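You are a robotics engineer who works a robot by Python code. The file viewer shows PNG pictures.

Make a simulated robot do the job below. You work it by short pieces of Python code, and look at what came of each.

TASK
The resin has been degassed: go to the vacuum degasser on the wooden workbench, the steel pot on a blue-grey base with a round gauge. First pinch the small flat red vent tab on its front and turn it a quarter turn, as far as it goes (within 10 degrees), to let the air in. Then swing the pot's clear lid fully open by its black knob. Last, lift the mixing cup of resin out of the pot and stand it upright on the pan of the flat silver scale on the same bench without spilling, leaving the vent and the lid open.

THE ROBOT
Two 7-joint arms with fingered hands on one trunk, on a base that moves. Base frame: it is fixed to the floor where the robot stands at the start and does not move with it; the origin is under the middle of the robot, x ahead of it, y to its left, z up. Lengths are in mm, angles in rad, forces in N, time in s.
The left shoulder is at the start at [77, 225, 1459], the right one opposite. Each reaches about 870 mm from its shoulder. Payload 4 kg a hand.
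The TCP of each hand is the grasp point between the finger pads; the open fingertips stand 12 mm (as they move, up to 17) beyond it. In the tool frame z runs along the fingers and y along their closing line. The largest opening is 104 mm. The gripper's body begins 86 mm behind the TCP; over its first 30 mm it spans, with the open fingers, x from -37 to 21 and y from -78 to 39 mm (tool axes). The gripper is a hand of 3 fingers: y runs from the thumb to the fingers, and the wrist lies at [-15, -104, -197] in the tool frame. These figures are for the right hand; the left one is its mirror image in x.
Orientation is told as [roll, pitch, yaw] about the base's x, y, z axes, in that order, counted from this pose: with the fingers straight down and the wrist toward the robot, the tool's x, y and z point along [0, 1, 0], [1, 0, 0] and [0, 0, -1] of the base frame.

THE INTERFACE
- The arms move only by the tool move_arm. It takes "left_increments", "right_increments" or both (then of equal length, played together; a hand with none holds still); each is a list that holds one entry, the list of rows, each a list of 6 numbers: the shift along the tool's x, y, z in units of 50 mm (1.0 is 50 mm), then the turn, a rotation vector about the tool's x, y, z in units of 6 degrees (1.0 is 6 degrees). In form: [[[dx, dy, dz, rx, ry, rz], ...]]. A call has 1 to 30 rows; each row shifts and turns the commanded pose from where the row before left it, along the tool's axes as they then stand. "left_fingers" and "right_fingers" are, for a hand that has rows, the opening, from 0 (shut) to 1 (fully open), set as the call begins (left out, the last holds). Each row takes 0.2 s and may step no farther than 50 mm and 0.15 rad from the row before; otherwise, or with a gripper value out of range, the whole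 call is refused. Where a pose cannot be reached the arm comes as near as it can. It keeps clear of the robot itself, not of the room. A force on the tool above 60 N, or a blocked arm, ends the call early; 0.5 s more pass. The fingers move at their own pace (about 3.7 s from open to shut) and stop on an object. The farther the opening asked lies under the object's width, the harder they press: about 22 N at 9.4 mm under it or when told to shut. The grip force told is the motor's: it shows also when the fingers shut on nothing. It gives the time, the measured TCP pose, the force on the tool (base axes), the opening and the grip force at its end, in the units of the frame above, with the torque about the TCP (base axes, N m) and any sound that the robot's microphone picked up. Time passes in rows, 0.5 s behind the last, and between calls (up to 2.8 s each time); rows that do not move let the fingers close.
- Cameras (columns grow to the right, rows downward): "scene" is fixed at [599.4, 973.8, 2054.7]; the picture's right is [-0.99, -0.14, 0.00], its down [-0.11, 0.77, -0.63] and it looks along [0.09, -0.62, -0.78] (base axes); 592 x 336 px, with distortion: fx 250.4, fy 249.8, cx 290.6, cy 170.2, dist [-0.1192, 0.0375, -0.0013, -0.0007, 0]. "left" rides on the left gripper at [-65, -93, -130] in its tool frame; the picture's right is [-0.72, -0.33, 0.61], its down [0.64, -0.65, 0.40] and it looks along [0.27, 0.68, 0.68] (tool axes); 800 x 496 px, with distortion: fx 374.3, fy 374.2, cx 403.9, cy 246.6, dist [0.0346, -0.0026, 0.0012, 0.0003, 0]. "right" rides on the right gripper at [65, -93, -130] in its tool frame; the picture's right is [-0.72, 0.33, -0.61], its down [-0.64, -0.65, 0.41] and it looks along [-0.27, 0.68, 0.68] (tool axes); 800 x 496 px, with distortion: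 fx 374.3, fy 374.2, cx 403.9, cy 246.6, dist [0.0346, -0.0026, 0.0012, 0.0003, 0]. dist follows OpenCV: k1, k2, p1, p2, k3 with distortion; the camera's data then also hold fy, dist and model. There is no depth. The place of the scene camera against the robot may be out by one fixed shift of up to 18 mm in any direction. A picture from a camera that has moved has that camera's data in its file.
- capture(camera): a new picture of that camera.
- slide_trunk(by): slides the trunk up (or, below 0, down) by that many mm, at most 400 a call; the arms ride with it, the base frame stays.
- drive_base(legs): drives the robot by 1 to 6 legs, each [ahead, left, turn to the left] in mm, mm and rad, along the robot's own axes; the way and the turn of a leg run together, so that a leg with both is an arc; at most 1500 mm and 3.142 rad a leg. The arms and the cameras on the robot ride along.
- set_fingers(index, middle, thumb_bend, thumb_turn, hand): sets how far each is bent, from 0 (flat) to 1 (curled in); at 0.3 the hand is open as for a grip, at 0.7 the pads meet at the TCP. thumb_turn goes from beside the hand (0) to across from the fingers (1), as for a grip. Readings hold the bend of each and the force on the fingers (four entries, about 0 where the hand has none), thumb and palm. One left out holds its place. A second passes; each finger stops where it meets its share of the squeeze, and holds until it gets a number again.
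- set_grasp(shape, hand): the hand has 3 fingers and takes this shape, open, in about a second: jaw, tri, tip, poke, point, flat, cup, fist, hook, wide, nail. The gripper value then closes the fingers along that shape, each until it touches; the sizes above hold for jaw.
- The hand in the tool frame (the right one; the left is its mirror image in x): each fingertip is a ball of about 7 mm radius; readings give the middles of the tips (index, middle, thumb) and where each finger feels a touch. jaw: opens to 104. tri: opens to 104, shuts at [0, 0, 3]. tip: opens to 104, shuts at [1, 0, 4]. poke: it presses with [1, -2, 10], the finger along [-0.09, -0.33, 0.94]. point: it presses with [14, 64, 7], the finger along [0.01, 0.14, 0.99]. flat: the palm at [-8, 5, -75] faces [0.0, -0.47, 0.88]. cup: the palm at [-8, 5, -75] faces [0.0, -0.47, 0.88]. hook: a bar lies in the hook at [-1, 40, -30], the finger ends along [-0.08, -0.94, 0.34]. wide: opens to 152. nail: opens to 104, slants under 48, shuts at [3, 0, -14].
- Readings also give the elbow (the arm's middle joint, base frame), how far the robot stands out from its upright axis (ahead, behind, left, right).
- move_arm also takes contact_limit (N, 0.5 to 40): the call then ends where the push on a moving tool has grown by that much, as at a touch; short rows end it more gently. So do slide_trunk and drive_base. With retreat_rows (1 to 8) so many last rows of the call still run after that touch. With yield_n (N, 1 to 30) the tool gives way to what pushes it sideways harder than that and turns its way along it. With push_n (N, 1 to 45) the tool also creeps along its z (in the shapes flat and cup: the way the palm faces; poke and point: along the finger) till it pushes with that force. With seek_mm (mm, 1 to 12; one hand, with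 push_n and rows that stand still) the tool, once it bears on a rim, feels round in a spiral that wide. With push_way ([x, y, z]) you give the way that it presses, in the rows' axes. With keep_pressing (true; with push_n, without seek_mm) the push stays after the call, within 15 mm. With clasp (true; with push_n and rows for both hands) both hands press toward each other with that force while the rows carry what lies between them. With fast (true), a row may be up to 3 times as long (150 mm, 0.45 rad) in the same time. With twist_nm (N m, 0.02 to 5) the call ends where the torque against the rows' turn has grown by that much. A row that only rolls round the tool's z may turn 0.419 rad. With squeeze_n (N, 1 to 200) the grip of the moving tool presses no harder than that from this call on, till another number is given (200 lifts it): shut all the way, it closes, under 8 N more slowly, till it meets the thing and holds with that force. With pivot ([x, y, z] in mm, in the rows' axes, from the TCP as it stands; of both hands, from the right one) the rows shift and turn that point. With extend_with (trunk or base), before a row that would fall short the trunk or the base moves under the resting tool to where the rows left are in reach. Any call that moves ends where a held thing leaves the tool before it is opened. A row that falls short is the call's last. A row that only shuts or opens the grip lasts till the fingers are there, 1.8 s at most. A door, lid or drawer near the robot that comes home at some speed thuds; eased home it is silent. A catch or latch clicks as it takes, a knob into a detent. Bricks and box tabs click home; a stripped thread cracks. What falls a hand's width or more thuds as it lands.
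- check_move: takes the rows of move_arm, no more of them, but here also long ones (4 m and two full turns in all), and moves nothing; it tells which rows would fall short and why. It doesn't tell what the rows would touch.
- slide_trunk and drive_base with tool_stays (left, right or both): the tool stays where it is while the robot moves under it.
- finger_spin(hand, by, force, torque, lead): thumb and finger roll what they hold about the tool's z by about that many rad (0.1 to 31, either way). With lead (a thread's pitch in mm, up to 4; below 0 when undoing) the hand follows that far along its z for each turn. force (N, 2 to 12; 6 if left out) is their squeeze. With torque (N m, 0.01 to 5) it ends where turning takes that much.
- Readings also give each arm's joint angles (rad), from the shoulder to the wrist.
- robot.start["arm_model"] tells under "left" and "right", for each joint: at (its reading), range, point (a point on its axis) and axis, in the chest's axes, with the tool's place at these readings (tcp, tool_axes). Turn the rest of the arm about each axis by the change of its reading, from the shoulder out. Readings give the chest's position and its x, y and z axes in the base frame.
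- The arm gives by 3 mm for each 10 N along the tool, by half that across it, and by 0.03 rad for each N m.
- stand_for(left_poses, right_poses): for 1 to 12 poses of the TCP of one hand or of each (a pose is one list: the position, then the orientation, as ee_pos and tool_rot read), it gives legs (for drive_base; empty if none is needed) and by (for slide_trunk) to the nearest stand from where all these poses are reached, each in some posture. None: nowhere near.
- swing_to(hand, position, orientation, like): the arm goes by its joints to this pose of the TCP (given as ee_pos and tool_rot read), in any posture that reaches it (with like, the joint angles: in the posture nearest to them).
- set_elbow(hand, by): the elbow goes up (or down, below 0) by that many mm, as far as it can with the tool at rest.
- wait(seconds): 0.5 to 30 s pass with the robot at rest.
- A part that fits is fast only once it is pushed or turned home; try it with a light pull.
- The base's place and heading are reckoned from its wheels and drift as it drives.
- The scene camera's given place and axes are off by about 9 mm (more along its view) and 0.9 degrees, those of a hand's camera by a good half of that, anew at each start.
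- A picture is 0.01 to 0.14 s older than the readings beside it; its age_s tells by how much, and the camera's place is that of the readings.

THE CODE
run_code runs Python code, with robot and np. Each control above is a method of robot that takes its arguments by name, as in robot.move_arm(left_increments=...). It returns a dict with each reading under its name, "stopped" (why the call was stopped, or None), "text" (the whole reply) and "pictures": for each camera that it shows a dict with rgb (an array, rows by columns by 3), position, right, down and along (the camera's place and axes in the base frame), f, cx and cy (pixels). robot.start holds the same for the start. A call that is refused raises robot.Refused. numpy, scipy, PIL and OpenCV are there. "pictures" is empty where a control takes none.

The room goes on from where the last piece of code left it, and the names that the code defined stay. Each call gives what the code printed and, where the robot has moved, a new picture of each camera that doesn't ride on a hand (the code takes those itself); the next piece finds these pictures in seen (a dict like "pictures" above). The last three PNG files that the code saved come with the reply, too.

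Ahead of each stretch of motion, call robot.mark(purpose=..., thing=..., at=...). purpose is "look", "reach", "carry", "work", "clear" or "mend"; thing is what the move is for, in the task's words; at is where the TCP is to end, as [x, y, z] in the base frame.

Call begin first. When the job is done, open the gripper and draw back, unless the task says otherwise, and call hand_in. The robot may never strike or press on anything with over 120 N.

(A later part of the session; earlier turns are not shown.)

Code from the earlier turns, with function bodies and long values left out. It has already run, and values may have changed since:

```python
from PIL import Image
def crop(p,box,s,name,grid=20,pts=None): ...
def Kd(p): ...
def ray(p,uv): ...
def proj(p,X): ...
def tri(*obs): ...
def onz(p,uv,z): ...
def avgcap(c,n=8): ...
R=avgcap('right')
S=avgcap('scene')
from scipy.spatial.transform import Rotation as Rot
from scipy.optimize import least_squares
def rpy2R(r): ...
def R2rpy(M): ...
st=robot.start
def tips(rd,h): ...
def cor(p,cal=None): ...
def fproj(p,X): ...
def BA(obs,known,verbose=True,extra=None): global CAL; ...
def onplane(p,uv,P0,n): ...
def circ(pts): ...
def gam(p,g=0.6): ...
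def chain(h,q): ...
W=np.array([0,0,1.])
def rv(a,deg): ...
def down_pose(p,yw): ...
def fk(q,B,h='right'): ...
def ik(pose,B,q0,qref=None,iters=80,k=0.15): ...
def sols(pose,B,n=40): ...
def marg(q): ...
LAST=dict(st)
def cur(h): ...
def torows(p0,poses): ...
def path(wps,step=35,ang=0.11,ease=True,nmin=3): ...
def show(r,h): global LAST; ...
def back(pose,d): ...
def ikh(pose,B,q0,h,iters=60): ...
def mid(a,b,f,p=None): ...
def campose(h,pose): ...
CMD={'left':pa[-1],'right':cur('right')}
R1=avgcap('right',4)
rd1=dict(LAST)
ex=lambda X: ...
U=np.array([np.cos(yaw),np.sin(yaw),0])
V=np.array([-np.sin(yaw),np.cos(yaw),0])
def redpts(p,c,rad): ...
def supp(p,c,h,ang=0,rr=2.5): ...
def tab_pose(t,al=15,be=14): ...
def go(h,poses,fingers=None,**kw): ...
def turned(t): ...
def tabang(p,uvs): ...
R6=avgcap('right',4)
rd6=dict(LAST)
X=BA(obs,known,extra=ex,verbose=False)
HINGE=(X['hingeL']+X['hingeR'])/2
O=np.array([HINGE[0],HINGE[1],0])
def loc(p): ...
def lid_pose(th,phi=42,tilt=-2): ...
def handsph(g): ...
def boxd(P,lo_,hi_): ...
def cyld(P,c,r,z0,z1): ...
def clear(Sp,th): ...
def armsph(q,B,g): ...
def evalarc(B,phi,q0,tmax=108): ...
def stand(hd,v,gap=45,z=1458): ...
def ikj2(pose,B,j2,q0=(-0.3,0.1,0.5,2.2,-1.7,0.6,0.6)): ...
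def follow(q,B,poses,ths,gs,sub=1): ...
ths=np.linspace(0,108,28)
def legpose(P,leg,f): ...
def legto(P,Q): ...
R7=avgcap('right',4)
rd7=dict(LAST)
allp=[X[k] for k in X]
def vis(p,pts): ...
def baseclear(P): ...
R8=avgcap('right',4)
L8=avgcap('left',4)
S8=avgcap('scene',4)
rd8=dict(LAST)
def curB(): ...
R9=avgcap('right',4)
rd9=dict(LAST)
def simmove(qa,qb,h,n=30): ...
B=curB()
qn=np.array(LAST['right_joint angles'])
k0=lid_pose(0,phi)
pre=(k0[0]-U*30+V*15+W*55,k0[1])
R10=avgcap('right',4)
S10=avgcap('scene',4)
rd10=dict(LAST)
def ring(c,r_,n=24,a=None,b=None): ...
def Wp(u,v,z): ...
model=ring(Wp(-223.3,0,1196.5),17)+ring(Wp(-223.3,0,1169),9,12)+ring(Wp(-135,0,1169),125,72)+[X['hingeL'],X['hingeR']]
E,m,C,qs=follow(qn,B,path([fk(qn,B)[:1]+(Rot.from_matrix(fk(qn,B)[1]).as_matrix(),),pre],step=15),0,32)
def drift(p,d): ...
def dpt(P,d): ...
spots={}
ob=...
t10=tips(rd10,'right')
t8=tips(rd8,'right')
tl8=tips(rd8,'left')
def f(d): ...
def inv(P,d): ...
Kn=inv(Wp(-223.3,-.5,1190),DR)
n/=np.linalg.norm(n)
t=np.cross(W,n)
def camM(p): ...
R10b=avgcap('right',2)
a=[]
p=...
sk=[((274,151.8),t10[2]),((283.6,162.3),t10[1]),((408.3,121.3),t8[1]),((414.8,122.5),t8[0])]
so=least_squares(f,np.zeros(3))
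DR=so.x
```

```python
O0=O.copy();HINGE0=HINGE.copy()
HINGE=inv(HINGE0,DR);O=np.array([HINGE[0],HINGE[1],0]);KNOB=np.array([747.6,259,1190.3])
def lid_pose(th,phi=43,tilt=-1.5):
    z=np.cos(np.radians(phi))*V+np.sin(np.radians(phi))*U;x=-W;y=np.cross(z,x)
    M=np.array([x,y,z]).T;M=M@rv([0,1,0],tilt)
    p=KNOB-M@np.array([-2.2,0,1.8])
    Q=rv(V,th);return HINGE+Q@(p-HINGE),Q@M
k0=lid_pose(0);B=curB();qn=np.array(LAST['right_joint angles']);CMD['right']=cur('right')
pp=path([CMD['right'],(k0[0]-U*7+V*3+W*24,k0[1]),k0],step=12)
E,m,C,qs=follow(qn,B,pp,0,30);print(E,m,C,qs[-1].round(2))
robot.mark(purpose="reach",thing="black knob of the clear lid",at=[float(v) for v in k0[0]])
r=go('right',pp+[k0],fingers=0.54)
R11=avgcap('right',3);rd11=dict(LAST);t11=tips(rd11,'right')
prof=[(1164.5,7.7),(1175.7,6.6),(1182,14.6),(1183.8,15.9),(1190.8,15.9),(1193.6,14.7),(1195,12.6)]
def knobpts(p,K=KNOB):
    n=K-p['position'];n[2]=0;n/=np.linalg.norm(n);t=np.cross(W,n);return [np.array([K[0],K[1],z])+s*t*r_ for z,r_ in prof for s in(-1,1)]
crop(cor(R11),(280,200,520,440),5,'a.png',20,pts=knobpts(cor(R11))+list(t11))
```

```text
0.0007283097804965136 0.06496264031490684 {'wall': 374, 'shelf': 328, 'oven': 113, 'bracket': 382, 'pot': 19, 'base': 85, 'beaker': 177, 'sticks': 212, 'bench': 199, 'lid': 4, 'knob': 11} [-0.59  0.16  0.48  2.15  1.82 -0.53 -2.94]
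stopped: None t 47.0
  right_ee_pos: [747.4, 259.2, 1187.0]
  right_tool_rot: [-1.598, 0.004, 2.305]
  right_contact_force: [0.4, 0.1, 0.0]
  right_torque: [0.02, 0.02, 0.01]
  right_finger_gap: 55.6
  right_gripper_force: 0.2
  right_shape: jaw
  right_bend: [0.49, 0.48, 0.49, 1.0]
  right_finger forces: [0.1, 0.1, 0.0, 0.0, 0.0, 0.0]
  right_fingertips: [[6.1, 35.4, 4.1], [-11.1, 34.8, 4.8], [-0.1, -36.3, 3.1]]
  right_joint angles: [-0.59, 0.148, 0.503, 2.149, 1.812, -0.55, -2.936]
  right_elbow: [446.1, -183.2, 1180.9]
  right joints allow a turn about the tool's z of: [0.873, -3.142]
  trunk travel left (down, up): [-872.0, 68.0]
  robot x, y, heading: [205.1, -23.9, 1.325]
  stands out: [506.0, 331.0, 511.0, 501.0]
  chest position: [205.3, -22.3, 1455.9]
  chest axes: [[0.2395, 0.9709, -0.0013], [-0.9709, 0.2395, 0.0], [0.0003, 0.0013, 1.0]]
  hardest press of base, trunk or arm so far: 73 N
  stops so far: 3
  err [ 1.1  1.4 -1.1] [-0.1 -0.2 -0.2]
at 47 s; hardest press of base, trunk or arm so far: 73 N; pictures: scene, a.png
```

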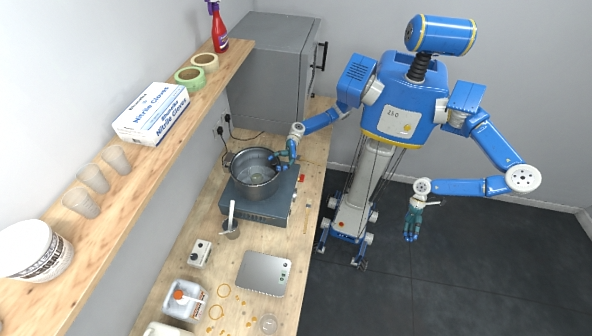

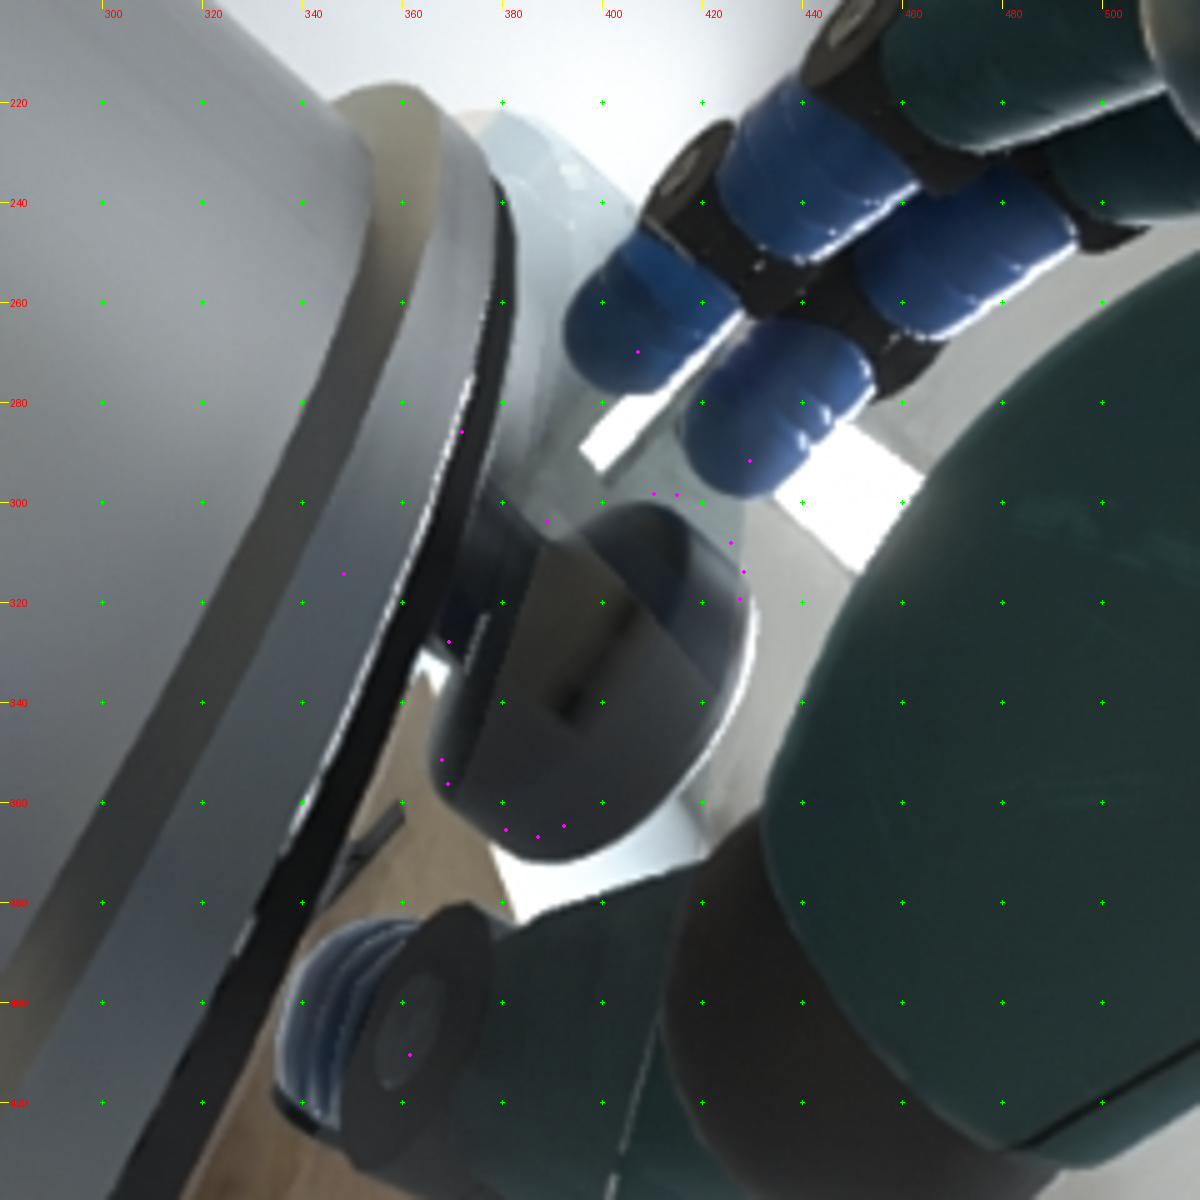

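```python
robot.mark(purpose="work",thing="clear lid, by its black knob",at=[float(v) for v in lid_pose(105)[0]])
r=go('right',[k0]*8,fingers=0.0)
R12=avgcap('right',3);rd12=dict(LAST)
crop(cor(R12),(280,200,520,440),4,'a.png',20)
B=curB();qn=np.array(LAST['right_joint angles']);arc=[lid_pose(a) for a in ths]
E,m,C,qs=follow(qn,B,arc,ths,17,sub=2)
for t,q in list(zip(ths,qs))[::2]: print(t,q.round(2),loc(fk(q,B)[2][3]),round(clear(armsph(q,B,17),t)['oven']))
for i in(5,6,7,8):
    for j2 in(0.3,0.2):
        q=qs[i]
        for jj in np.linspace(q[1],j2,6): q,e=ikj2(arc[i],B,jj,q)
        E,m,C,q2=follow(q,B,arc[i:],ths[i:],17,sub=2)
        print(ths[i],j2,q.round(2),'dz',round(fk(q,B)[2][3][2]-fk(qs[i],B)[2][3][2]),round(E,3),round(m,2),q2[-1].round(2),{k:v for k,v in C.items() if v<150})
```

```text
stopped: None t 50.9
  right_ee_pos: [746.5, 259.0, 1187.6]
  right_tool_rot: [-1.595, 0.002, 2.31]
  right_contact_force: [-1.1, 1.0, -0.6]
  right_mean force: [-0.17, 0.16, 0.11]
  right_torque: [0.07, 0.07, -0.01]
  right_finger_gap: 17.8
  right_gripper_force: 21.7
  right_shape: jaw
  right_bend: [0.68, 0.62, 0.62, 1.0]
  right_finger forces: [9.6, 10.1, 0.1, 0.0, 17.6, 0.0]
  right_fingertips: [[6.0, 11.3, 2.7], [-11.6, 18.6, 3.8], [1.9, -16.3, 3.0]]
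  right_touch: [[3.0, 8.1, 3.9], [-10.9, 13.1, 4.4], [0.7, -13.9, 2.8]]
  right_joint angles: [-0.592, 0.148, 0.504, 2.152, 1.812, -0.55, -2.932]
  right_elbow: [446.1, -183.2, 1180.9]
  right joints allow a turn about the tool's z of: [0.873, -3.142]
  trunk travel left (down, up): [-872.0, 68.0]
  robot x, y, heading: [205.1, -23.9, 1.325]
  stands out: [506.0, 331.0, 510.0, 486.0]
  chest position: [206.0, -20.8, 1456.0]
  chest axes: [[0.2395, 0.9709, -0.0022], [-0.9709, 0.2395, 0.0006], [0.0011, 0.002, 1.0]]
  hardest press of base, trunk or arm so far: 73 N
  stops so far: 3
  err [ 0.2  1.2 -0.5] [-0.2  0.   0. ]
0.0 [-0.59  0.15  0.5   2.15  1.81 -0.55 -2.94] [-485.9 -466.5 1182.7] 126
8.0 [-0.63  0.28  0.5   2.23  1.72 -0.46 -2.58] [-449.4 -485.4 1200.3] 95
16.0 [-0.66  0.42  0.54  2.28  1.63 -0.4  -2.2 ] [-410.7 -498.  1221.9] 62
24.0 [-0.67  0.53  0.61  2.3   1.57 -0.4  -1.87] [-378.8 -501.4 1240.6] 37
32.0 [-0.66  0.61  0.7   2.28  1.57 -0.44 -1.62] [-352.  -498.4 1255.9] 21
40.0 [-0.64  0.7   0.79  2.22  1.64 -0.5  -1.44] [-327.7 -492.2 1270.8] 13
48.0 [-0.62  0.78  0.86  2.14  1.73 -0.56 -1.32] [-305.8 -483.2 1284.8] -9
56.0 [-0.58  0.85  0.91  2.02  1.83 -0.62 -1.24] [-286.1 -471.4 1297.5] -29
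64.0 [-0.54  0.92  0.93  1.89  1.92 -0.7  -1.17] [-268.1 -457.1 1309.3] -42
72.0 [-0.49  0.99  0.94  1.73  2.01 -0.77 -1.13] [-251.5 -440.4 1321.1] -30
80.0 [-0.43  1.06  0.92  1.55  2.09 -0.85 -1.09] [-235.9 -421.  1333.3] -11
88.0 [-0.34  1.13  0.88  1.35  2.16 -0.94 -1.07] [-221.4 -398.1 1346.5] 12
96.0 [-0.23  1.2   0.81  1.11  2.22 -1.04 -1.06] [-207.8 -369.9 1361.5] 40
104.0 [-0.05  1.28  0.69  0.8   2.26 -1.17 -1.07] [-195.1 -330.9 1381.4] 79
20.0 0.3 [-0.55  0.3   0.66  2.3   1.51 -0.61 -2.04] dz -40 0.001 0.21 [ 0.18  1.27  0.75  0.59  2.03 -1.32 -1.05] {'wall': 23, 'shelf': 21, 'oven': -4, 'bracket': 13, 'pot': 71, 'lid': 3, 'knob': 0}
20.0 0.2 [-0.47  0.2   0.72  2.31  1.47 -0.74 -2.05] dz -59 0.001 0.2 [ 0.22  1.24  0.84  0.59  1.9  -1.36 -1.04] {'wall': 23, 'shelf': 22, 'oven': 24, 'bracket': 15, 'pot': 71, 'lid': 3, 'knob': 0}
24.0 0.3 [-0.5   0.3   0.73  2.31  1.47 -0.69 -1.9 ] dz -55 0.001 0.21 [ 0.2   1.26  0.79  0.59  1.97 -1.34 -1.04] {'wall': 23, 'shelf': 21, 'oven': 8, 'bracket': 14, 'pot': 80, 'lid': 3, 'knob': 0}
24.0 0.2 [-0.41  0.2   0.79  2.31  1.43 -0.83 -1.92] dz -75 0.001 0.2 [ 0.25  1.23  0.89  0.59  1.83 -1.38 -1.03] {'wall': 23, 'shelf': 22, 'oven': 39, 'bracket': 16, 'pot': 80, 'lid': 3, 'knob': 0}
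28.0 0.3 [-0.44  0.3   0.8   2.3   1.44 -0.78 -1.77] dz -70 0.001 0.21 [ 0.22  1.24  0.84  0.59  1.9  -1.36 -1.04] {'wall': 23, 'shelf': 22, 'oven': 23, 'bracket': 15, 'pot': 90, 'lid': 3, 'knob': 0}
28.0 0.2 [-0.33  0.2   0.87  2.31  1.4  -0.93 -1.8 ] dz -89 0.001 0.2 [ 0.28  1.21  0.95  0.59  1.75 -1.4  -1.02] {'wall': 23, 'shelf': 22, 'oven': 58, 'bracket': 16, 'pot': 90, 'lid': 3, 'knob': 0}
32.0 0.3 [-0.36  0.3   0.87  2.29  1.42 -0.88 -1.67] dz -84 0.001 0.22 [ 0.25  1.23  0.9   0.59  1.83 -1.38 -1.03] {'wall': 23, 'shelf': 22, 'oven': 41, 'bracket': 16, 'pot': 101, 'lid': 3, 'knob': 0}
32.0 0.2 [-0.24  0.2   0.95  2.3   1.38 -1.04 -1.7 ] dz -103 0.001 0.22 [ 0.31  1.2   1.01  0.6   1.66 -1.43 -1.02] {'wall': 23, 'shelf': 22, 'oven': 82, 'bracket': 17, 'pot': 101, 'lid': 3, 'knob': 0}
at 51 s; hardest press of base, trunk or arm so far: 73 N; pictures: scene, a.png
```

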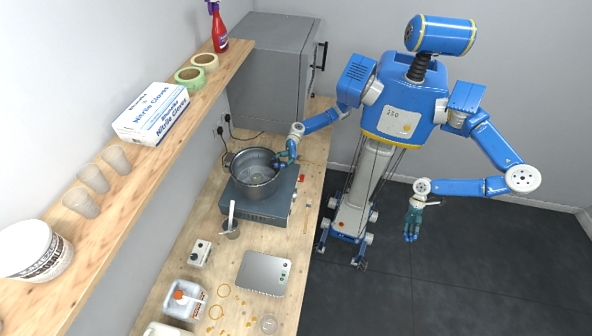

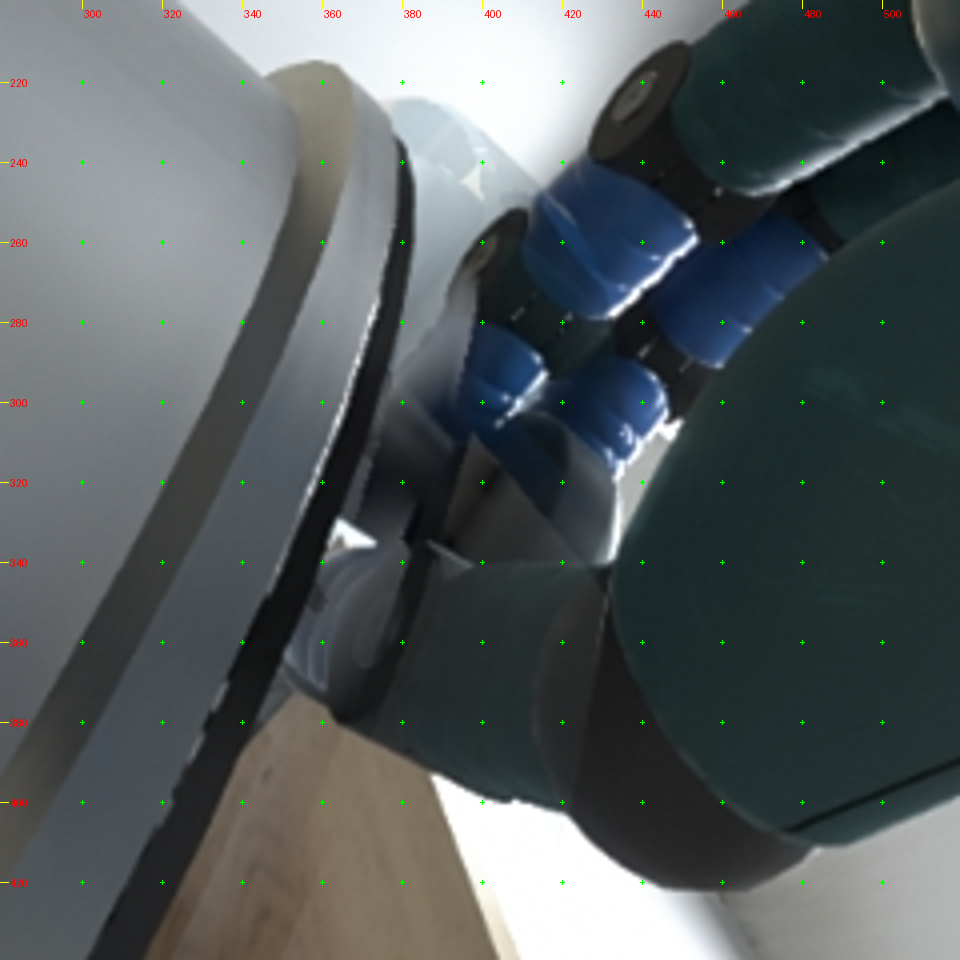

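```python
CMD['right']=k0
r=go('right',[lid_pose(a) for a in(1,2.5,4.5,7,10,13,16,19,22)],contact_limit=18)
print(loc(LAST['right_elbow']),clear(armsph(np.array(LAST['right_joint angles']),curB(),17),22))
R13=avgcap('right',2);S13=avgcap('scene',3)
crop(cor(R13),(0,0,800,496),1,'a.png',0)
crop(cor(S13),(200,70,380,230),6,'c.png',20)
```

```text
stopped: None t 55.1
  right_ee_pos: [773.7, 257.4, 1271.1]
  right_tool_rot: [-1.328, -0.278, 2.273]
  right_contact_force: [0.6, 1.7, -5.4]
  right_torque: [0.24, 0.29, -0.07]
  right_finger_gap: 18.1
  right_gripper_force: 22.5
  right_shape: jaw
  right_bend: [0.69, 0.62, 0.62, 1.0]
  right_finger forces: [9.8, 11.2, 0.0, 0.0, 25.3, 0.0]
  right_fingertips: [[7.1, 10.6, 3.5], [-10.6, 18.1, 3.5], [2.4, -16.7, 3.1]]
  right_touch: [[6.7, 5.9, 3.0], [-10.4, 12.1, 3.6], [-1.0, -14.3, 3.4]]
  right_joint angles: [-0.684, 0.524, 0.59, 2.295, 1.607, -0.37, -1.96]
  right_elbow: [545.7, -230.3, 1243.4]
  right joints allow a turn about the tool's z of: [1.047, -3.316]
  trunk travel left (down, up): [-872.0, 68.0]
  robot x, y, heading: [205.1, -23.9, 1.325]
  stands out: [506.0, 330.0, 509.0, 524.0]
  chest position: [207.8, -21.4, 1456.2]
  chest axes: [[0.2395, 0.9709, -0.0023], [-0.9709, 0.2395, 0.0017], [0.0022, 0.0018, 1.0]]
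  hardest press of base, trunk or arm so far: 73 N
  stops so far: 3
  err [2.1 1.6 0.6] [0.  0.  0.1]
[-385.  -504.7 1243.4] {'wall': 354.399226047975, 'shelf': 257.78440754051707, 'oven': 35.28716494100247, 'bracket': 297.044694230807, 'pot': 75.52194364889243, 'base': 180.99934105690522, 'beaker': 239.38527959977313, 'sticks': 252.83565454312787, 'bench': 282.17683062001925, 'lid': 5.966751630322056, 'knob': -4.223676335301999}
at 55 s; hardest press of base, trunk or arm so far: 73 N; pictures: scene, a.png, c.png
```

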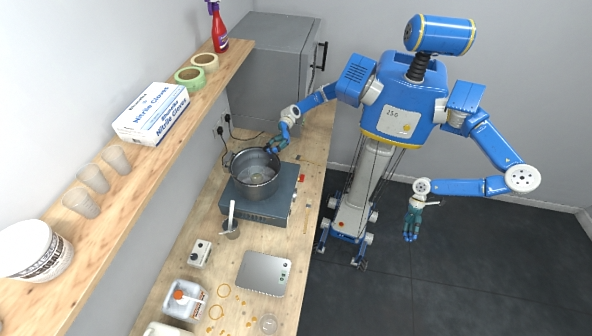

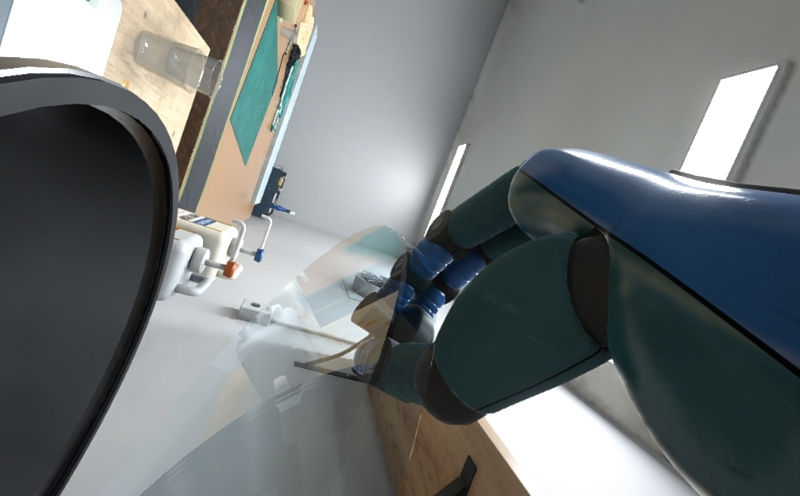

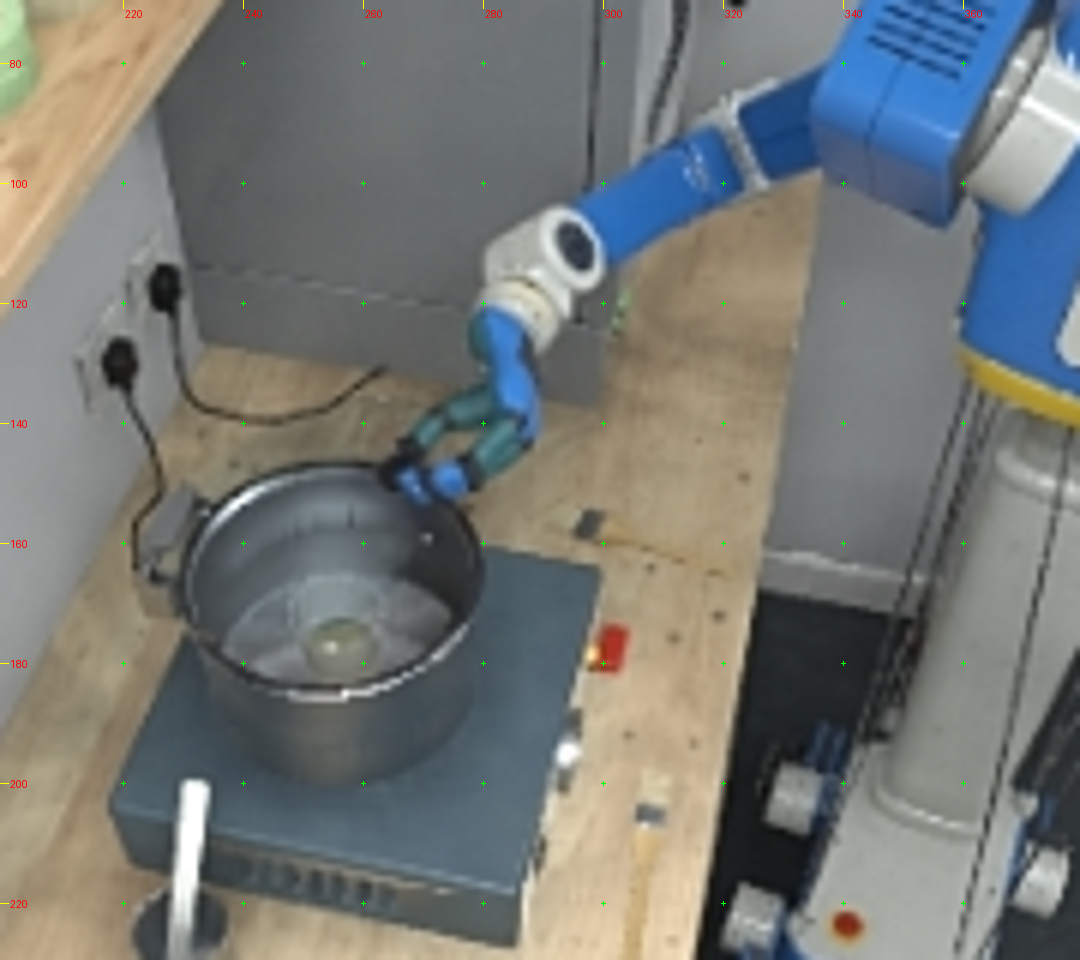

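```python
r=robot.set_elbow(hand='right',by=-90);show(r,'right')
B=curB();qn=np.array(LAST['right_joint angles']);tt=np.arange(22,109,4.);arc=[lid_pose(a) for a in tt]
E,m,C,qs=follow(qn,B,arc,tt,17,sub=2);print(C)
for t,q in list(zip(tt,qs))[::2]: print(t,q.round(2),loc(fk(q,B)[2][3]),round(clear(armsph(q,B,17),t)['oven']))
print(cur('right')[0]-lid_pose(22)[0])
```

```text
stopped: None t 56.3
  right_ee_pos: [771.2, 257.8, 1270.1]
  right_tool_rot: [-1.321, -0.277, 2.269]
  right_contact_force: [0.2, -0.6, -6.9]
  right_torque: [0.16, 0.27, -0.07]
  right_finger_gap: 17.7
  right_gripper_force: 22.4
  right_shape: jaw
  right_bend: [0.69, 0.62, 0.62, 1.0]
  right_finger forces: [8.6, 11.0, 0.0, 0.1, 24.6, 0.0]
  right_fingertips: [[6.6, 9.5, 3.1], [-10.6, 18.1, 3.5], [2.4, -16.7, 3.1]]
  right_touch: [[5.6, 5.9, 3.0], [-10.3, 13.6, 4.2], [-0.8, -14.7, 2.5]]
  right_joint angles: [-0.367, 0.124, 0.831, 2.311, 1.422, -0.894, -2.0]
  right_elbow: [470.9, -125.3, 1157.6]
  trunk travel left (down, up): [-872.0, 68.0]
  robot x, y, heading: [205.1, -24.0, 1.325]
  stands out: [507.0, 330.0, 510.0, 525.0]
  chest position: [206.9, -19.9, 1456.6]
  chest axes: [[0.2397, 0.9709, -0.0032], [-0.9709, 0.2397, 0.0009], [0.0016, 0.0029, 1.0]]
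  hardest press of base, trunk or arm so far: 73 N
  stops so far: 3
{'wall': 31, 'shelf': 22, 'oven': 58, 'bracket': 17, 'pot': 75, 'base': 179, 'beaker': 206, 'sticks': 252, 'bench': 195, 'lid': 3, 'knob': 0}
22.0 [-0.37  0.12  0.82  2.32  1.42 -0.89 -2.01] [-468.2 -403.2 1156.3] 132
30.0 [-0.32  0.22  0.89  2.31  1.4  -0.94 -1.74] [-430.8 -396.5 1161.1] 113
38.0 [-0.28  0.34  0.95  2.26  1.42 -0.99 -1.52] [-392.8 -388.1 1170.6] 100
46.0 [-0.23  0.45  1.01  2.18  1.45 -1.04 -1.34] [-357.3 -379.2 1184.3] 77
54.0 [-0.19  0.55  1.04  2.07  1.5  -1.09 -1.2 ] [-326.  -370.  1200.9] 63
62.0 [-0.15  0.65  1.07  1.94  1.54 -1.13 -1.1 ] [-299.  -360.5 1219.3] 58
70.0 [-0.11  0.74  1.08  1.79  1.59 -1.17 -1.02] [-275.7 -350.4 1238.8] 61
78.0 [-0.07  0.83  1.09  1.62  1.64 -1.21 -0.97] [-255.5 -339.4 1259.3] 71
86.0 [-0.02  0.91  1.08  1.42  1.68 -1.25 -0.94] [-237.5 -327.1 1281.5] 83
94.0 [ 0.05  1.    1.05  1.19  1.72 -1.29 -0.93] [-220.9 -312.5 1307. ] 98
102.0 [ 0.14  1.1   1.01  0.91  1.75 -1.35 -0.95] [-205.2 -294.2 1339.3] 116
[-0.43816972  2.04751764 -0.43977145]
at 56 s; hardest press of base, trunk or arm so far: 73 N; pictures: scene
```

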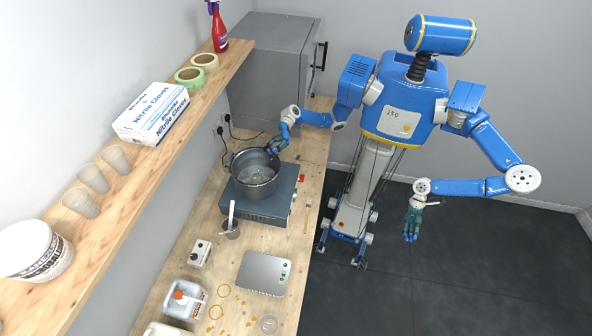

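```python
robot.mark(purpose="work",thing="clear lid, by its black knob",at=[float(v) for v in lid_pose(105)[0]])
CMD['right']=lid_pose(22)
def lidforce(th):
    f=np.array(LAST.get('right_contact_force'));t=np.radians(th);return 'radial %.1f normal %.1f side %.1f'%(f@(-np.cos(t)*U+np.sin(t)*W),f@(np.sin(t)*U+np.cos(t)*W),f@V)
r=go('right',[lid_pose(a) for a in(24,27,31,35,39,43,45)]);print(lidforce(45))
B=curB();qn=np.array(LAST['right_joint angles']);tt=np.arange(45,109,4.)
E,m,C,qs=follow(qn,B,[lid_pose(a) for a in tt],tt,17,sub=2);print(C)
if r['stopped'] is None and C['oven']>35 and np.linalg.norm(LAST['right_contact_force'])<12 and LAST['right_finger_gap']>12:
    r=go('right',[lid_pose(a) for a in(47,51,55.5,60,64.5,69,73.5,78,82,85,85,85)]);print(lidforce(85))
    print(clear(armsph(np.array(LAST['right_joint angles']),curB(),17),85))
R14=avgcap('right',2);S14=avgcap('scene',3)
crop(cor(R14),(0,0,800,496),2,'a.png',0)
crop(cor(S14),(170,70,350,230),6,'c.png',20)
```

```text
stopped: None t 58.7
  right_ee_pos: [829.5, 252.6, 1338.3]
  right_tool_rot: [-0.997, -0.541, 2.138]
  right_contact_force: [-1.0, 1.0, -6.8]
  right_torque: [0.18, 0.22, -0.17]
  right_finger_gap: 17.5
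  right_gripper_force: 22.4
  right_shape: jaw
  right_bend: [0.69, 0.62, 0.62, 1.0]
  right_finger forces: [8.2, 10.8, 0.0, 0.0, 24.3, 0.1]
  right_fingertips: [[6.6, 9.5, 3.1], [-10.6, 16.4, 4.7], [2.2, -17.8, 3.2]]
  right_touch: [[6.4, 5.8, 3.0], [-9.6, 12.6, 3.9], [-1.0, -14.6, 2.8]]
  right_joint angles: [-0.288, 0.473, 0.977, 2.185, 1.477, -0.976, -1.358]
  right_elbow: [582.4, -124.1, 1194.7]
  right joints allow a turn about the tool's z of: [1.222, -3.665]
  trunk travel left (down, up): [-872.0, 68.0]
  robot x, y, heading: [205.1, -23.9, 1.325]
  stands out: [506.0, 330.0, 509.0, 595.0]
  chest position: [207.9, -21.6, 1456.5]
  chest axes: [[0.2395, 0.9709, -0.0023], [-0.9709, 0.2395, 0.0018], [0.0023, 0.0018, 1.0]]
  hardest press of base, trunk or arm so far: 73 N
  stops so far: 3
  err [ 0.5  1.5 -1.7] [-0.2 -0.   0.1]
radial -4.0 normal -5.6 side 0.9
{'wall': 36, 'shelf': 22, 'oven': 41, 'bracket': 18, 'pot': 140, 'base': 232, 'beaker': 212, 'sticks': 291, 'bench': 230, 'lid': 3, 'knob': 0}
stopped: None t 61.4
  right_ee_pos: [975.0, 242.7, 1390.1]
  right_tool_rot: [-0.151, -0.812, 1.58]
  right_contact_force: [-1.4, -0.2, -7.9]
  right_mean force: [-1.5, 0.0, -8.15]
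  right_torque: [0.03, 0.31, -0.17]
  right_finger_gap: 17.9
  right_gripper_force: 21.8
  right_shape: jaw
  right_bend: [0.7, 0.63, 0.62, 1.0]
  right_finger forces: [6.9, 10.4, 0.0, 0.1, 23.4, 0.0]
  right_fingertips: [[5.3, 10.0, 2.4], [-10.6, 16.4, 4.7], [0.6, -18.4, 2.6]]
  right_touch: [[6.3, 5.1, 1.7], [-10.0, 13.6, 4.6], [-3.9, -15.1, 2.9]]
  right_joint angles: [-0.077, 0.929, 1.058, 1.452, 1.728, -1.19, -0.937]
  right_elbow: [703.7, -82.1, 1285.3]
  right joints allow a turn about the tool's z of: [3.665, -2.094]
  trunk travel left (down, up): [-872.0, 68.0]
  robot x, y, heading: [205.1, -23.9, 1.325]
  stands out: [506.0, 330.0, 508.0, 779.0]
  chest position: [208.9, -20.6, 1456.1]
  chest axes: [[0.2395, 0.9709, -0.0026], [-0.9709, 0.2395, 0.0026], [0.0031, 0.0019, 1.0]]
  hardest press of base, trunk or arm so far: 73 N
  stops so far: 3
  err [0.1 3.6 0. ] [-0.2  0.1 -0. ]
radial -7.7 normal -2.1 side -0.3
{'wall': 126.77642414595363, 'shelf': 18.73551184737039, 'oven': 66.53505446587775, 'bracket': 37.9673942723947, 'pot': 205.68696641724696, 'base': 263.31609950927907, 'beaker': 232.0294104920689, 'sticks': 332.9476407595636, 'bench': 324.25819748615413, 'lid': 6.2480293725188005, 'knob': -0.1121491546066018}
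at 61 s; hardest press of base, trunk or arm so far: 73 N; pictures: scene, a.png, c.png
```

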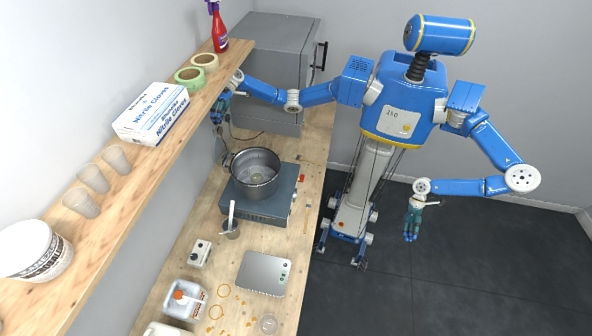

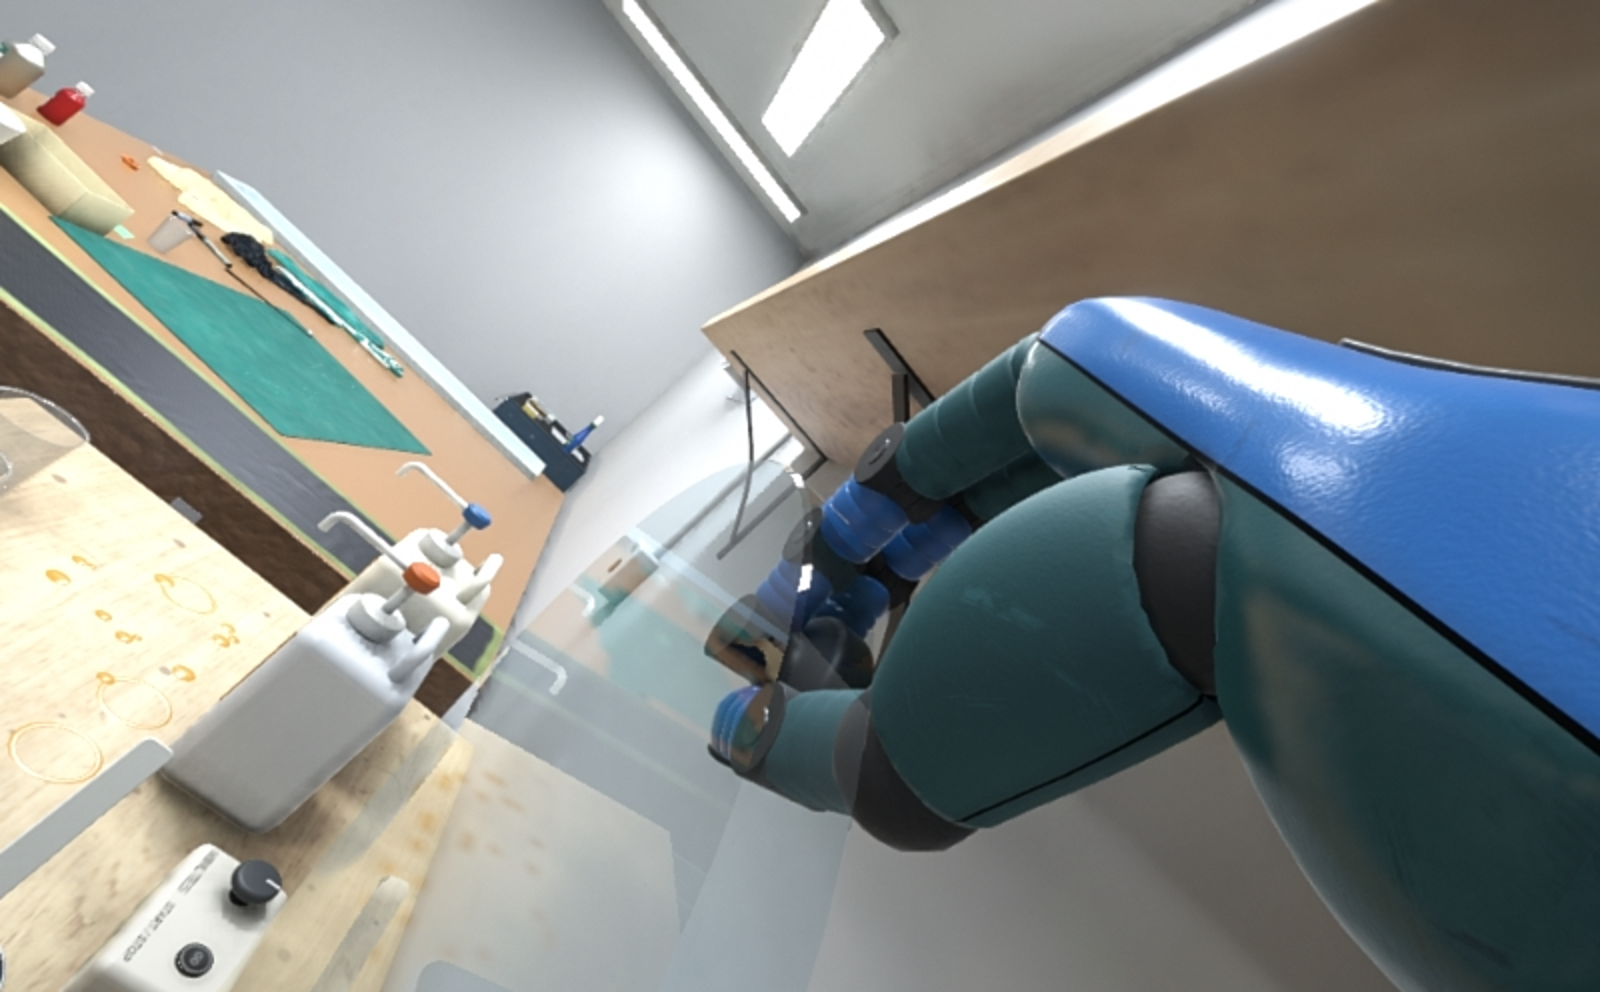

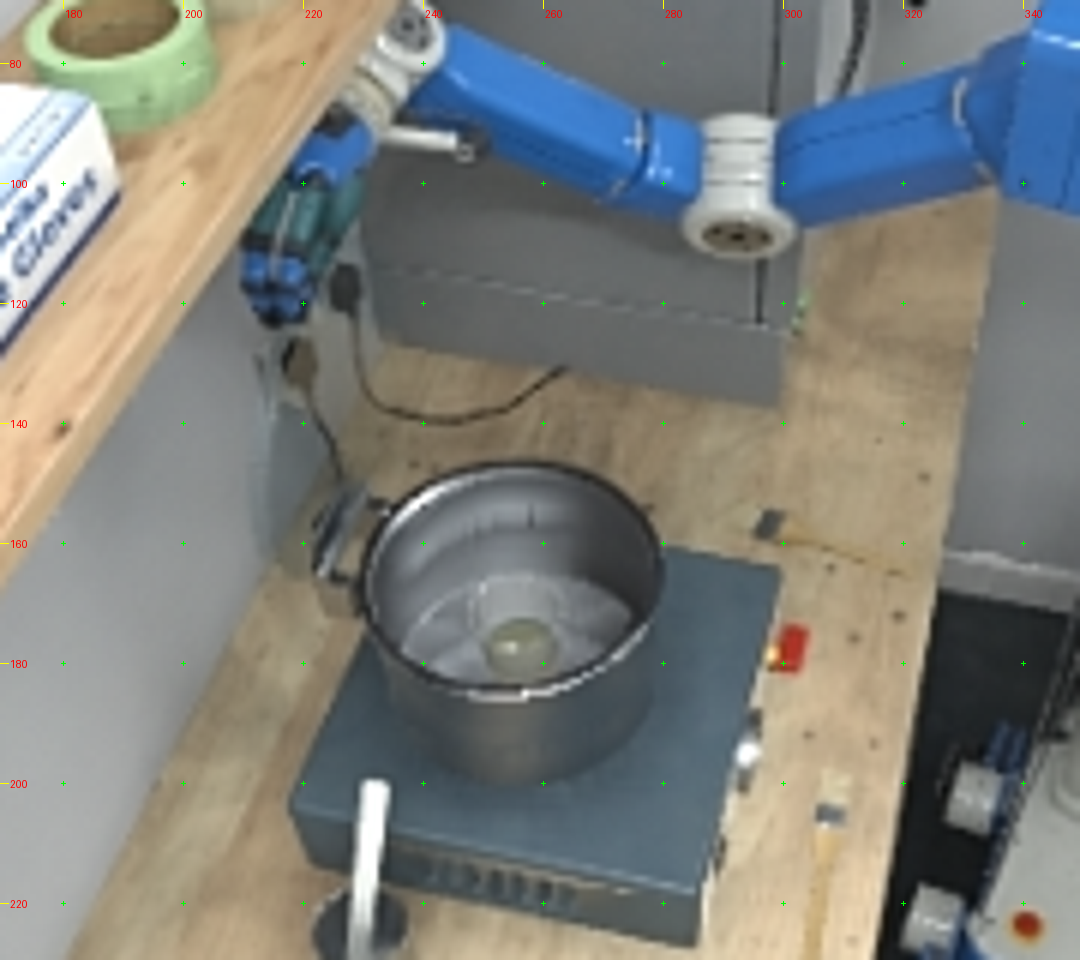

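```python
def lp(th,dr=2.5):
    p,M=lid_pose(th);t=np.radians(th);return p-dr*(-np.cos(t)*U+np.sin(t)*W),M
def lidang():
    p=cur('right')[0]-HINGE;p0=k0[0]-HINGE
    return np.degrees(np.arctan2(p[2],-p@U)-np.arctan2(p0[2],-p0@U))
r=go('right',[lp(a,min(2.5,(a-85)*0.25)) for a in np.arange(87,105.1,2)],contact_limit=6)
th=lidang();print(th,lidforce(th),clear(armsph(np.array(LAST['right_joint angles']),curB(),17),th))
R15=avgcap('right',2);S15=avgcap('scene',3)
crop(cor(R15),(0,0,800,496),2,'a.png',0)
crop(cor(S15),(170,70,350,230),6,'c.png',20)
```

```text
stopped: stopped in row 4 (right hand): the force on the tool changed by as much as was asked; the commanded pose now lies on the row's line, as far along as the tool got t 63.2
  right_ee_pos: [995.2, 238.9, 1388.8]
  right_tool_rot: [-0.004, -0.818, 1.471]
  right_contact_force: [-0.5, 2.4, -3.5]
  right_torque: [0.06, 0.29, -0.17]
  right_finger_gap: 17.4
  right_gripper_force: 22.2
  right_shape: jaw
  right_bend: [0.69, 0.62, 0.61, 1.0]
  right_finger forces: [9.5, 12.2, 0.0, 0.1, 22.6, 0.0]
  right_fingertips: [[6.3, 10.0, 2.9], [-10.6, 16.4, 4.7], [0.6, -18.4, 2.6]]
  right_touch: [[7.1, 4.8, 3.2], [-10.1, 12.6, 4.1], [-3.4, -15.1, 2.8]]
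  right_joint angles: [-0.028, 0.986, 1.045, 1.293, 1.759, -1.23, -0.93]
  right_elbow: [714.9, -68.5, 1301.9]
  right joints allow a turn about the tool's z of: [4.014, -1.047]
  trunk travel left (down, up): [-872.0, 68.0]
  robot x, y, heading: [205.1, -23.9, 1.325]
  stands out: [506.0, 330.0, 509.0, 806.0]
  chest position: [208.3, -21.1, 1456.2]
  chest axes: [[0.2395, 0.9709, -0.0027], [-0.9709, 0.2395, 0.0016], [0.0022, 0.0022, 1.0]]
  hardest press of base, trunk or arm so far: 73 N
  stops so far: 3
  stopped in row 4 (right hand): the force on the tool changed by as much as was asked; the commanded pose now lies on the row's line, as far along as the tool got
  err [-55.8   6.   16.3] [ -1.3 -14.1  -0.1]
90.15117658499969 radial -3.5 normal -0.7 side 2.4 {'wall': 99.2327845895181, 'shelf': 21.681455507147803, 'oven': 77.91706996424398, 'bracket': 27.029323937657338, 'pot': 206.40699474121908, 'base': 270.724277595513, 'beaker': 243.06089012036233, 'sticks': 333.40801513686336, 'bench': 339.9982659769323, 'lid': 8.542075980150752, 'knob': -0.991705863398618}
at 63 s; hardest press of base, trunk or arm so far: 73 N; pictures: scene, a.png, c.png
```

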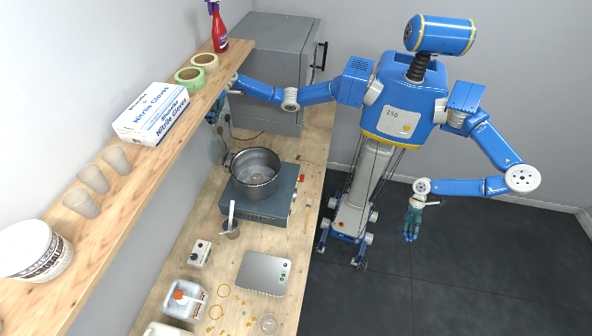

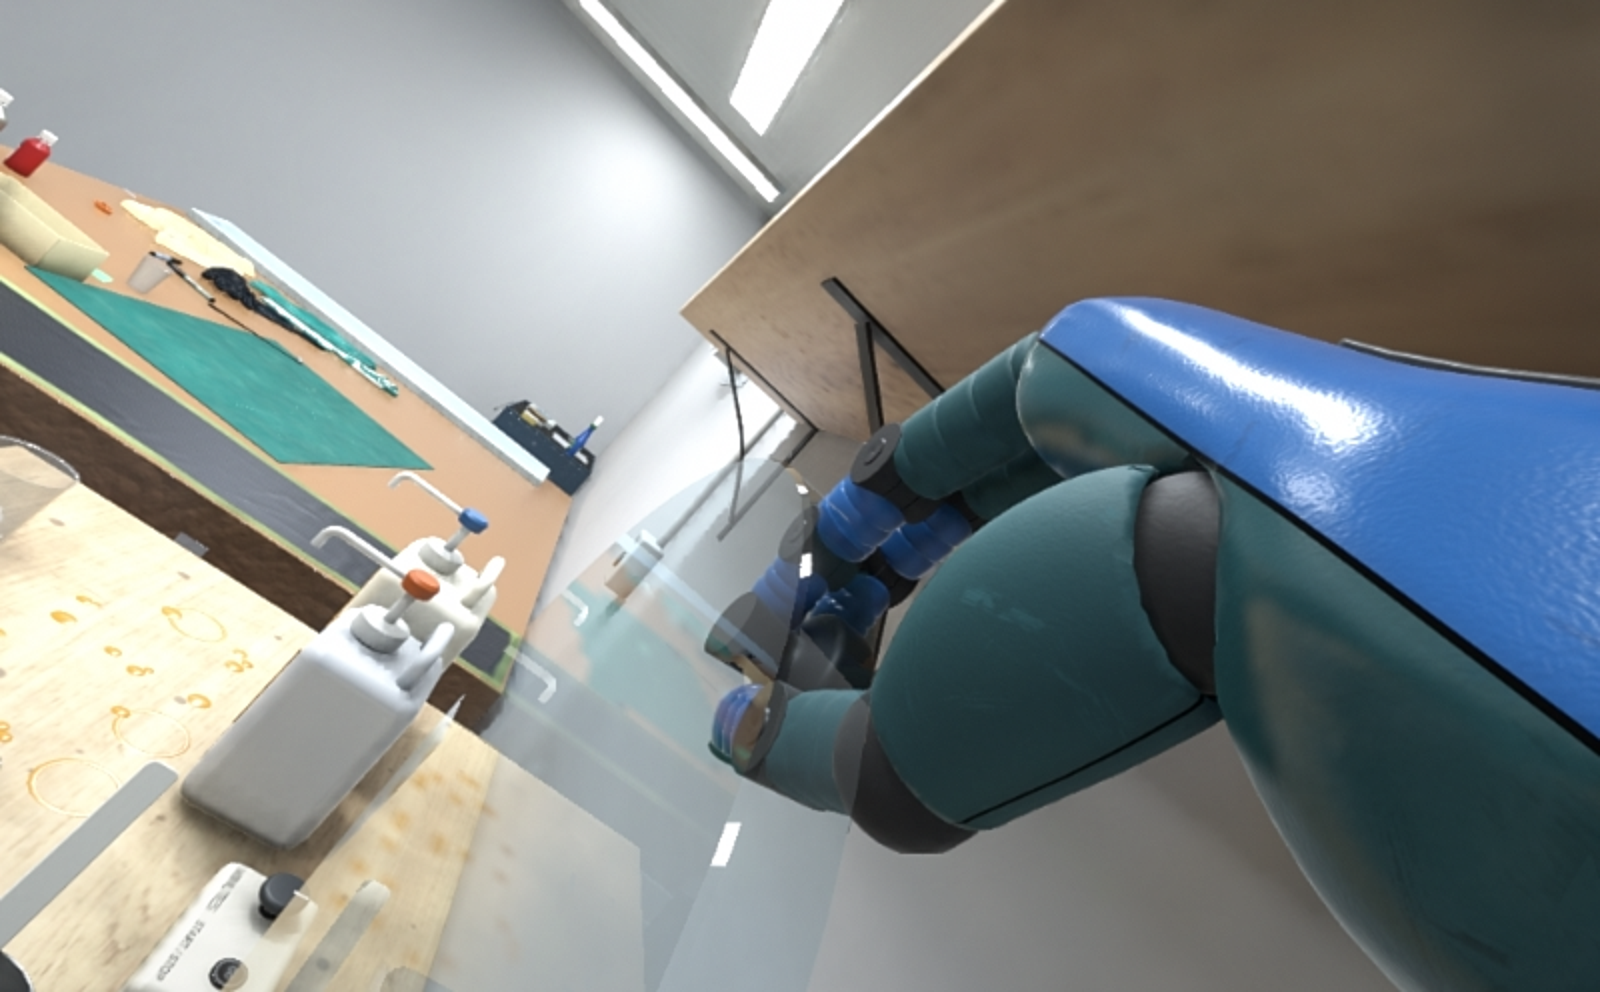

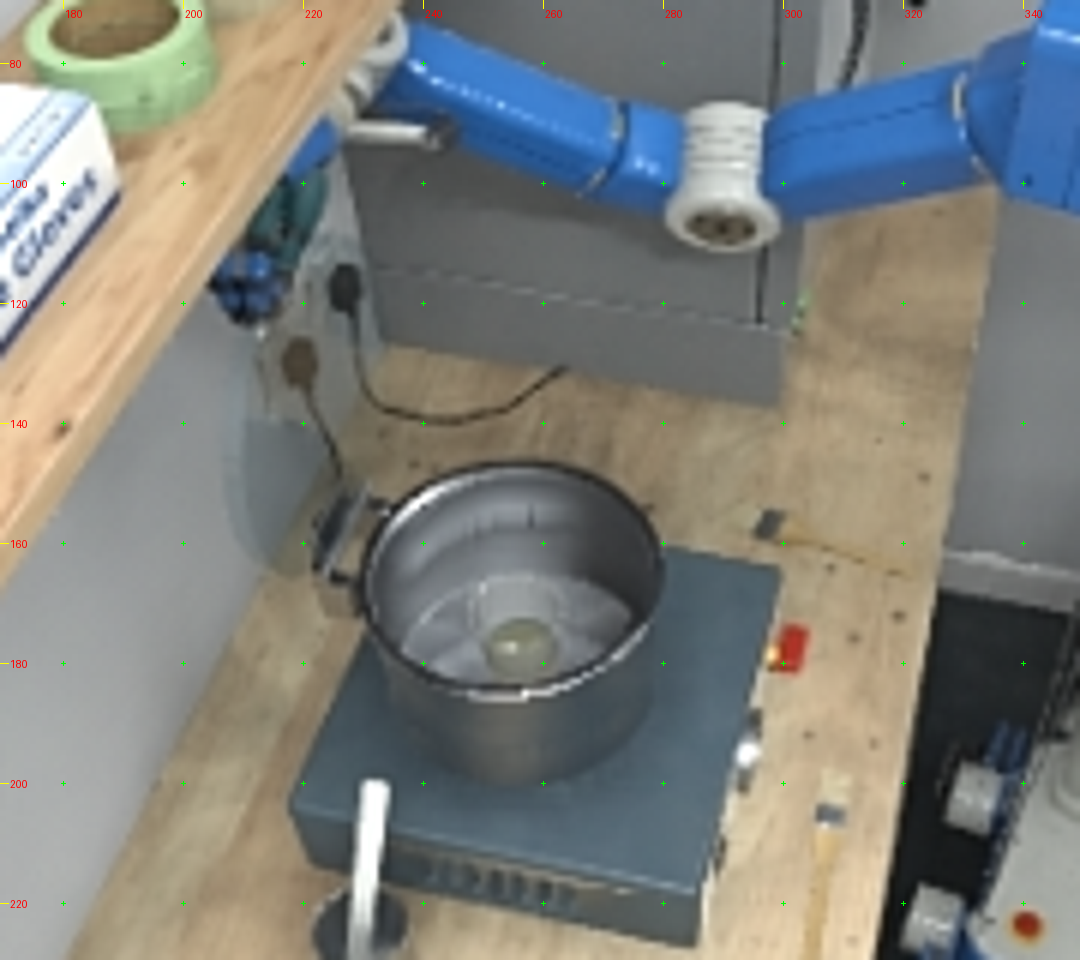

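```python
CMD['right']=lp(90.5,1.4)
r=go('right',[lp(a,1.6) for a in np.arange(92,106.1,2)],contact_limit=7)
th=lidang();print(th,lidforce(th),clear(armsph(np.array(LAST['right_joint angles']),curB(),17),th))
R15=avgcap('right',2);S15=avgcap('scene',3)
crop(cor(R15),(0,0,800,496),1,'a.png',0)
crop(cor(S15),(170,70,350,230),6,'c.png',20)
```

```text
stopped: stopped in row 7 (right hand): the force on the tool changed by as much as was asked; the commanded pose now lies on the row's line, as far along as the tool got t 65.8
  right_ee_pos: [1032.7, 236.5, 1380.1]
  right_tool_rot: [0.27, -0.797, 1.272]
  right_contact_force: [-3.4, 2.5, -0.1]
  right_torque: [0.04, 0.27, -0.22]
  right_finger_gap: 17.7
  right_gripper_force: 21.9
  right_shape: jaw
  right_bend: [0.69, 0.62, 0.61, 1.0]
  right_finger forces: [9.1, 12.6, 0.1, 0.0, 23.1, 0.1]
  right_fingertips: [[6.3, 10.0, 2.9], [-10.3, 17.1, 4.0], [0.0, -17.6, 1.0]]
  right_touch: [[7.4, 5.8, 2.7], [-9.6, 14.2, 4.2], [-2.6, -13.9, 2.9]]
  right_joint angles: [0.086, 1.1, 0.997, 0.967, 1.799, -1.306, -0.929]
  right_elbow: [734.7, -46.3, 1337.2]
  right joints allow a turn about the tool's z of: [3.142, -0.349]
  trunk travel left (down, up): [-872.0, 68.0]
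  robot x, y, heading: [205.2, -24.0, 1.325]
  stands out: [506.0, 330.0, 510.0, 851.0]
  chest position: [205.6, -22.1, 1456.2]
  chest axes: [[0.2395, 0.9709, -0.0018], [-0.9709, 0.2395, 0.0009], [0.0013, 0.0015, 1.0]]
  hardest press of base, trunk or arm so far: 73 N
  stops so far: 3
  stopped in row 7 (right hand): the force on the tool changed by as much as was asked; the commanded pose now lies on the row's line, as far along as the tool got
  err [-22.2   4.    8.2] [-0.4 -4.2 -0.1]
99.95261575104419 radial -0.7 normal -3.5 side 2.2 {'wall': 55.934667633248694, 'shelf': 31.33882228354264, 'oven': 101.46314550664897, 'bracket': 14.901154971721347, 'pot': 208.89276667103042, 'base': 291.01573868215166, 'beaker': 272.39484307848664, 'sticks': 333.33577511612, 'bench': 374.7729631900386, 'lid': 6.2787812341199185, 'knob': -1.6643713983875088}
at 66 s; hardest press of base, trunk or arm so far: 73 N; pictures: scene, a.png, c.png
```

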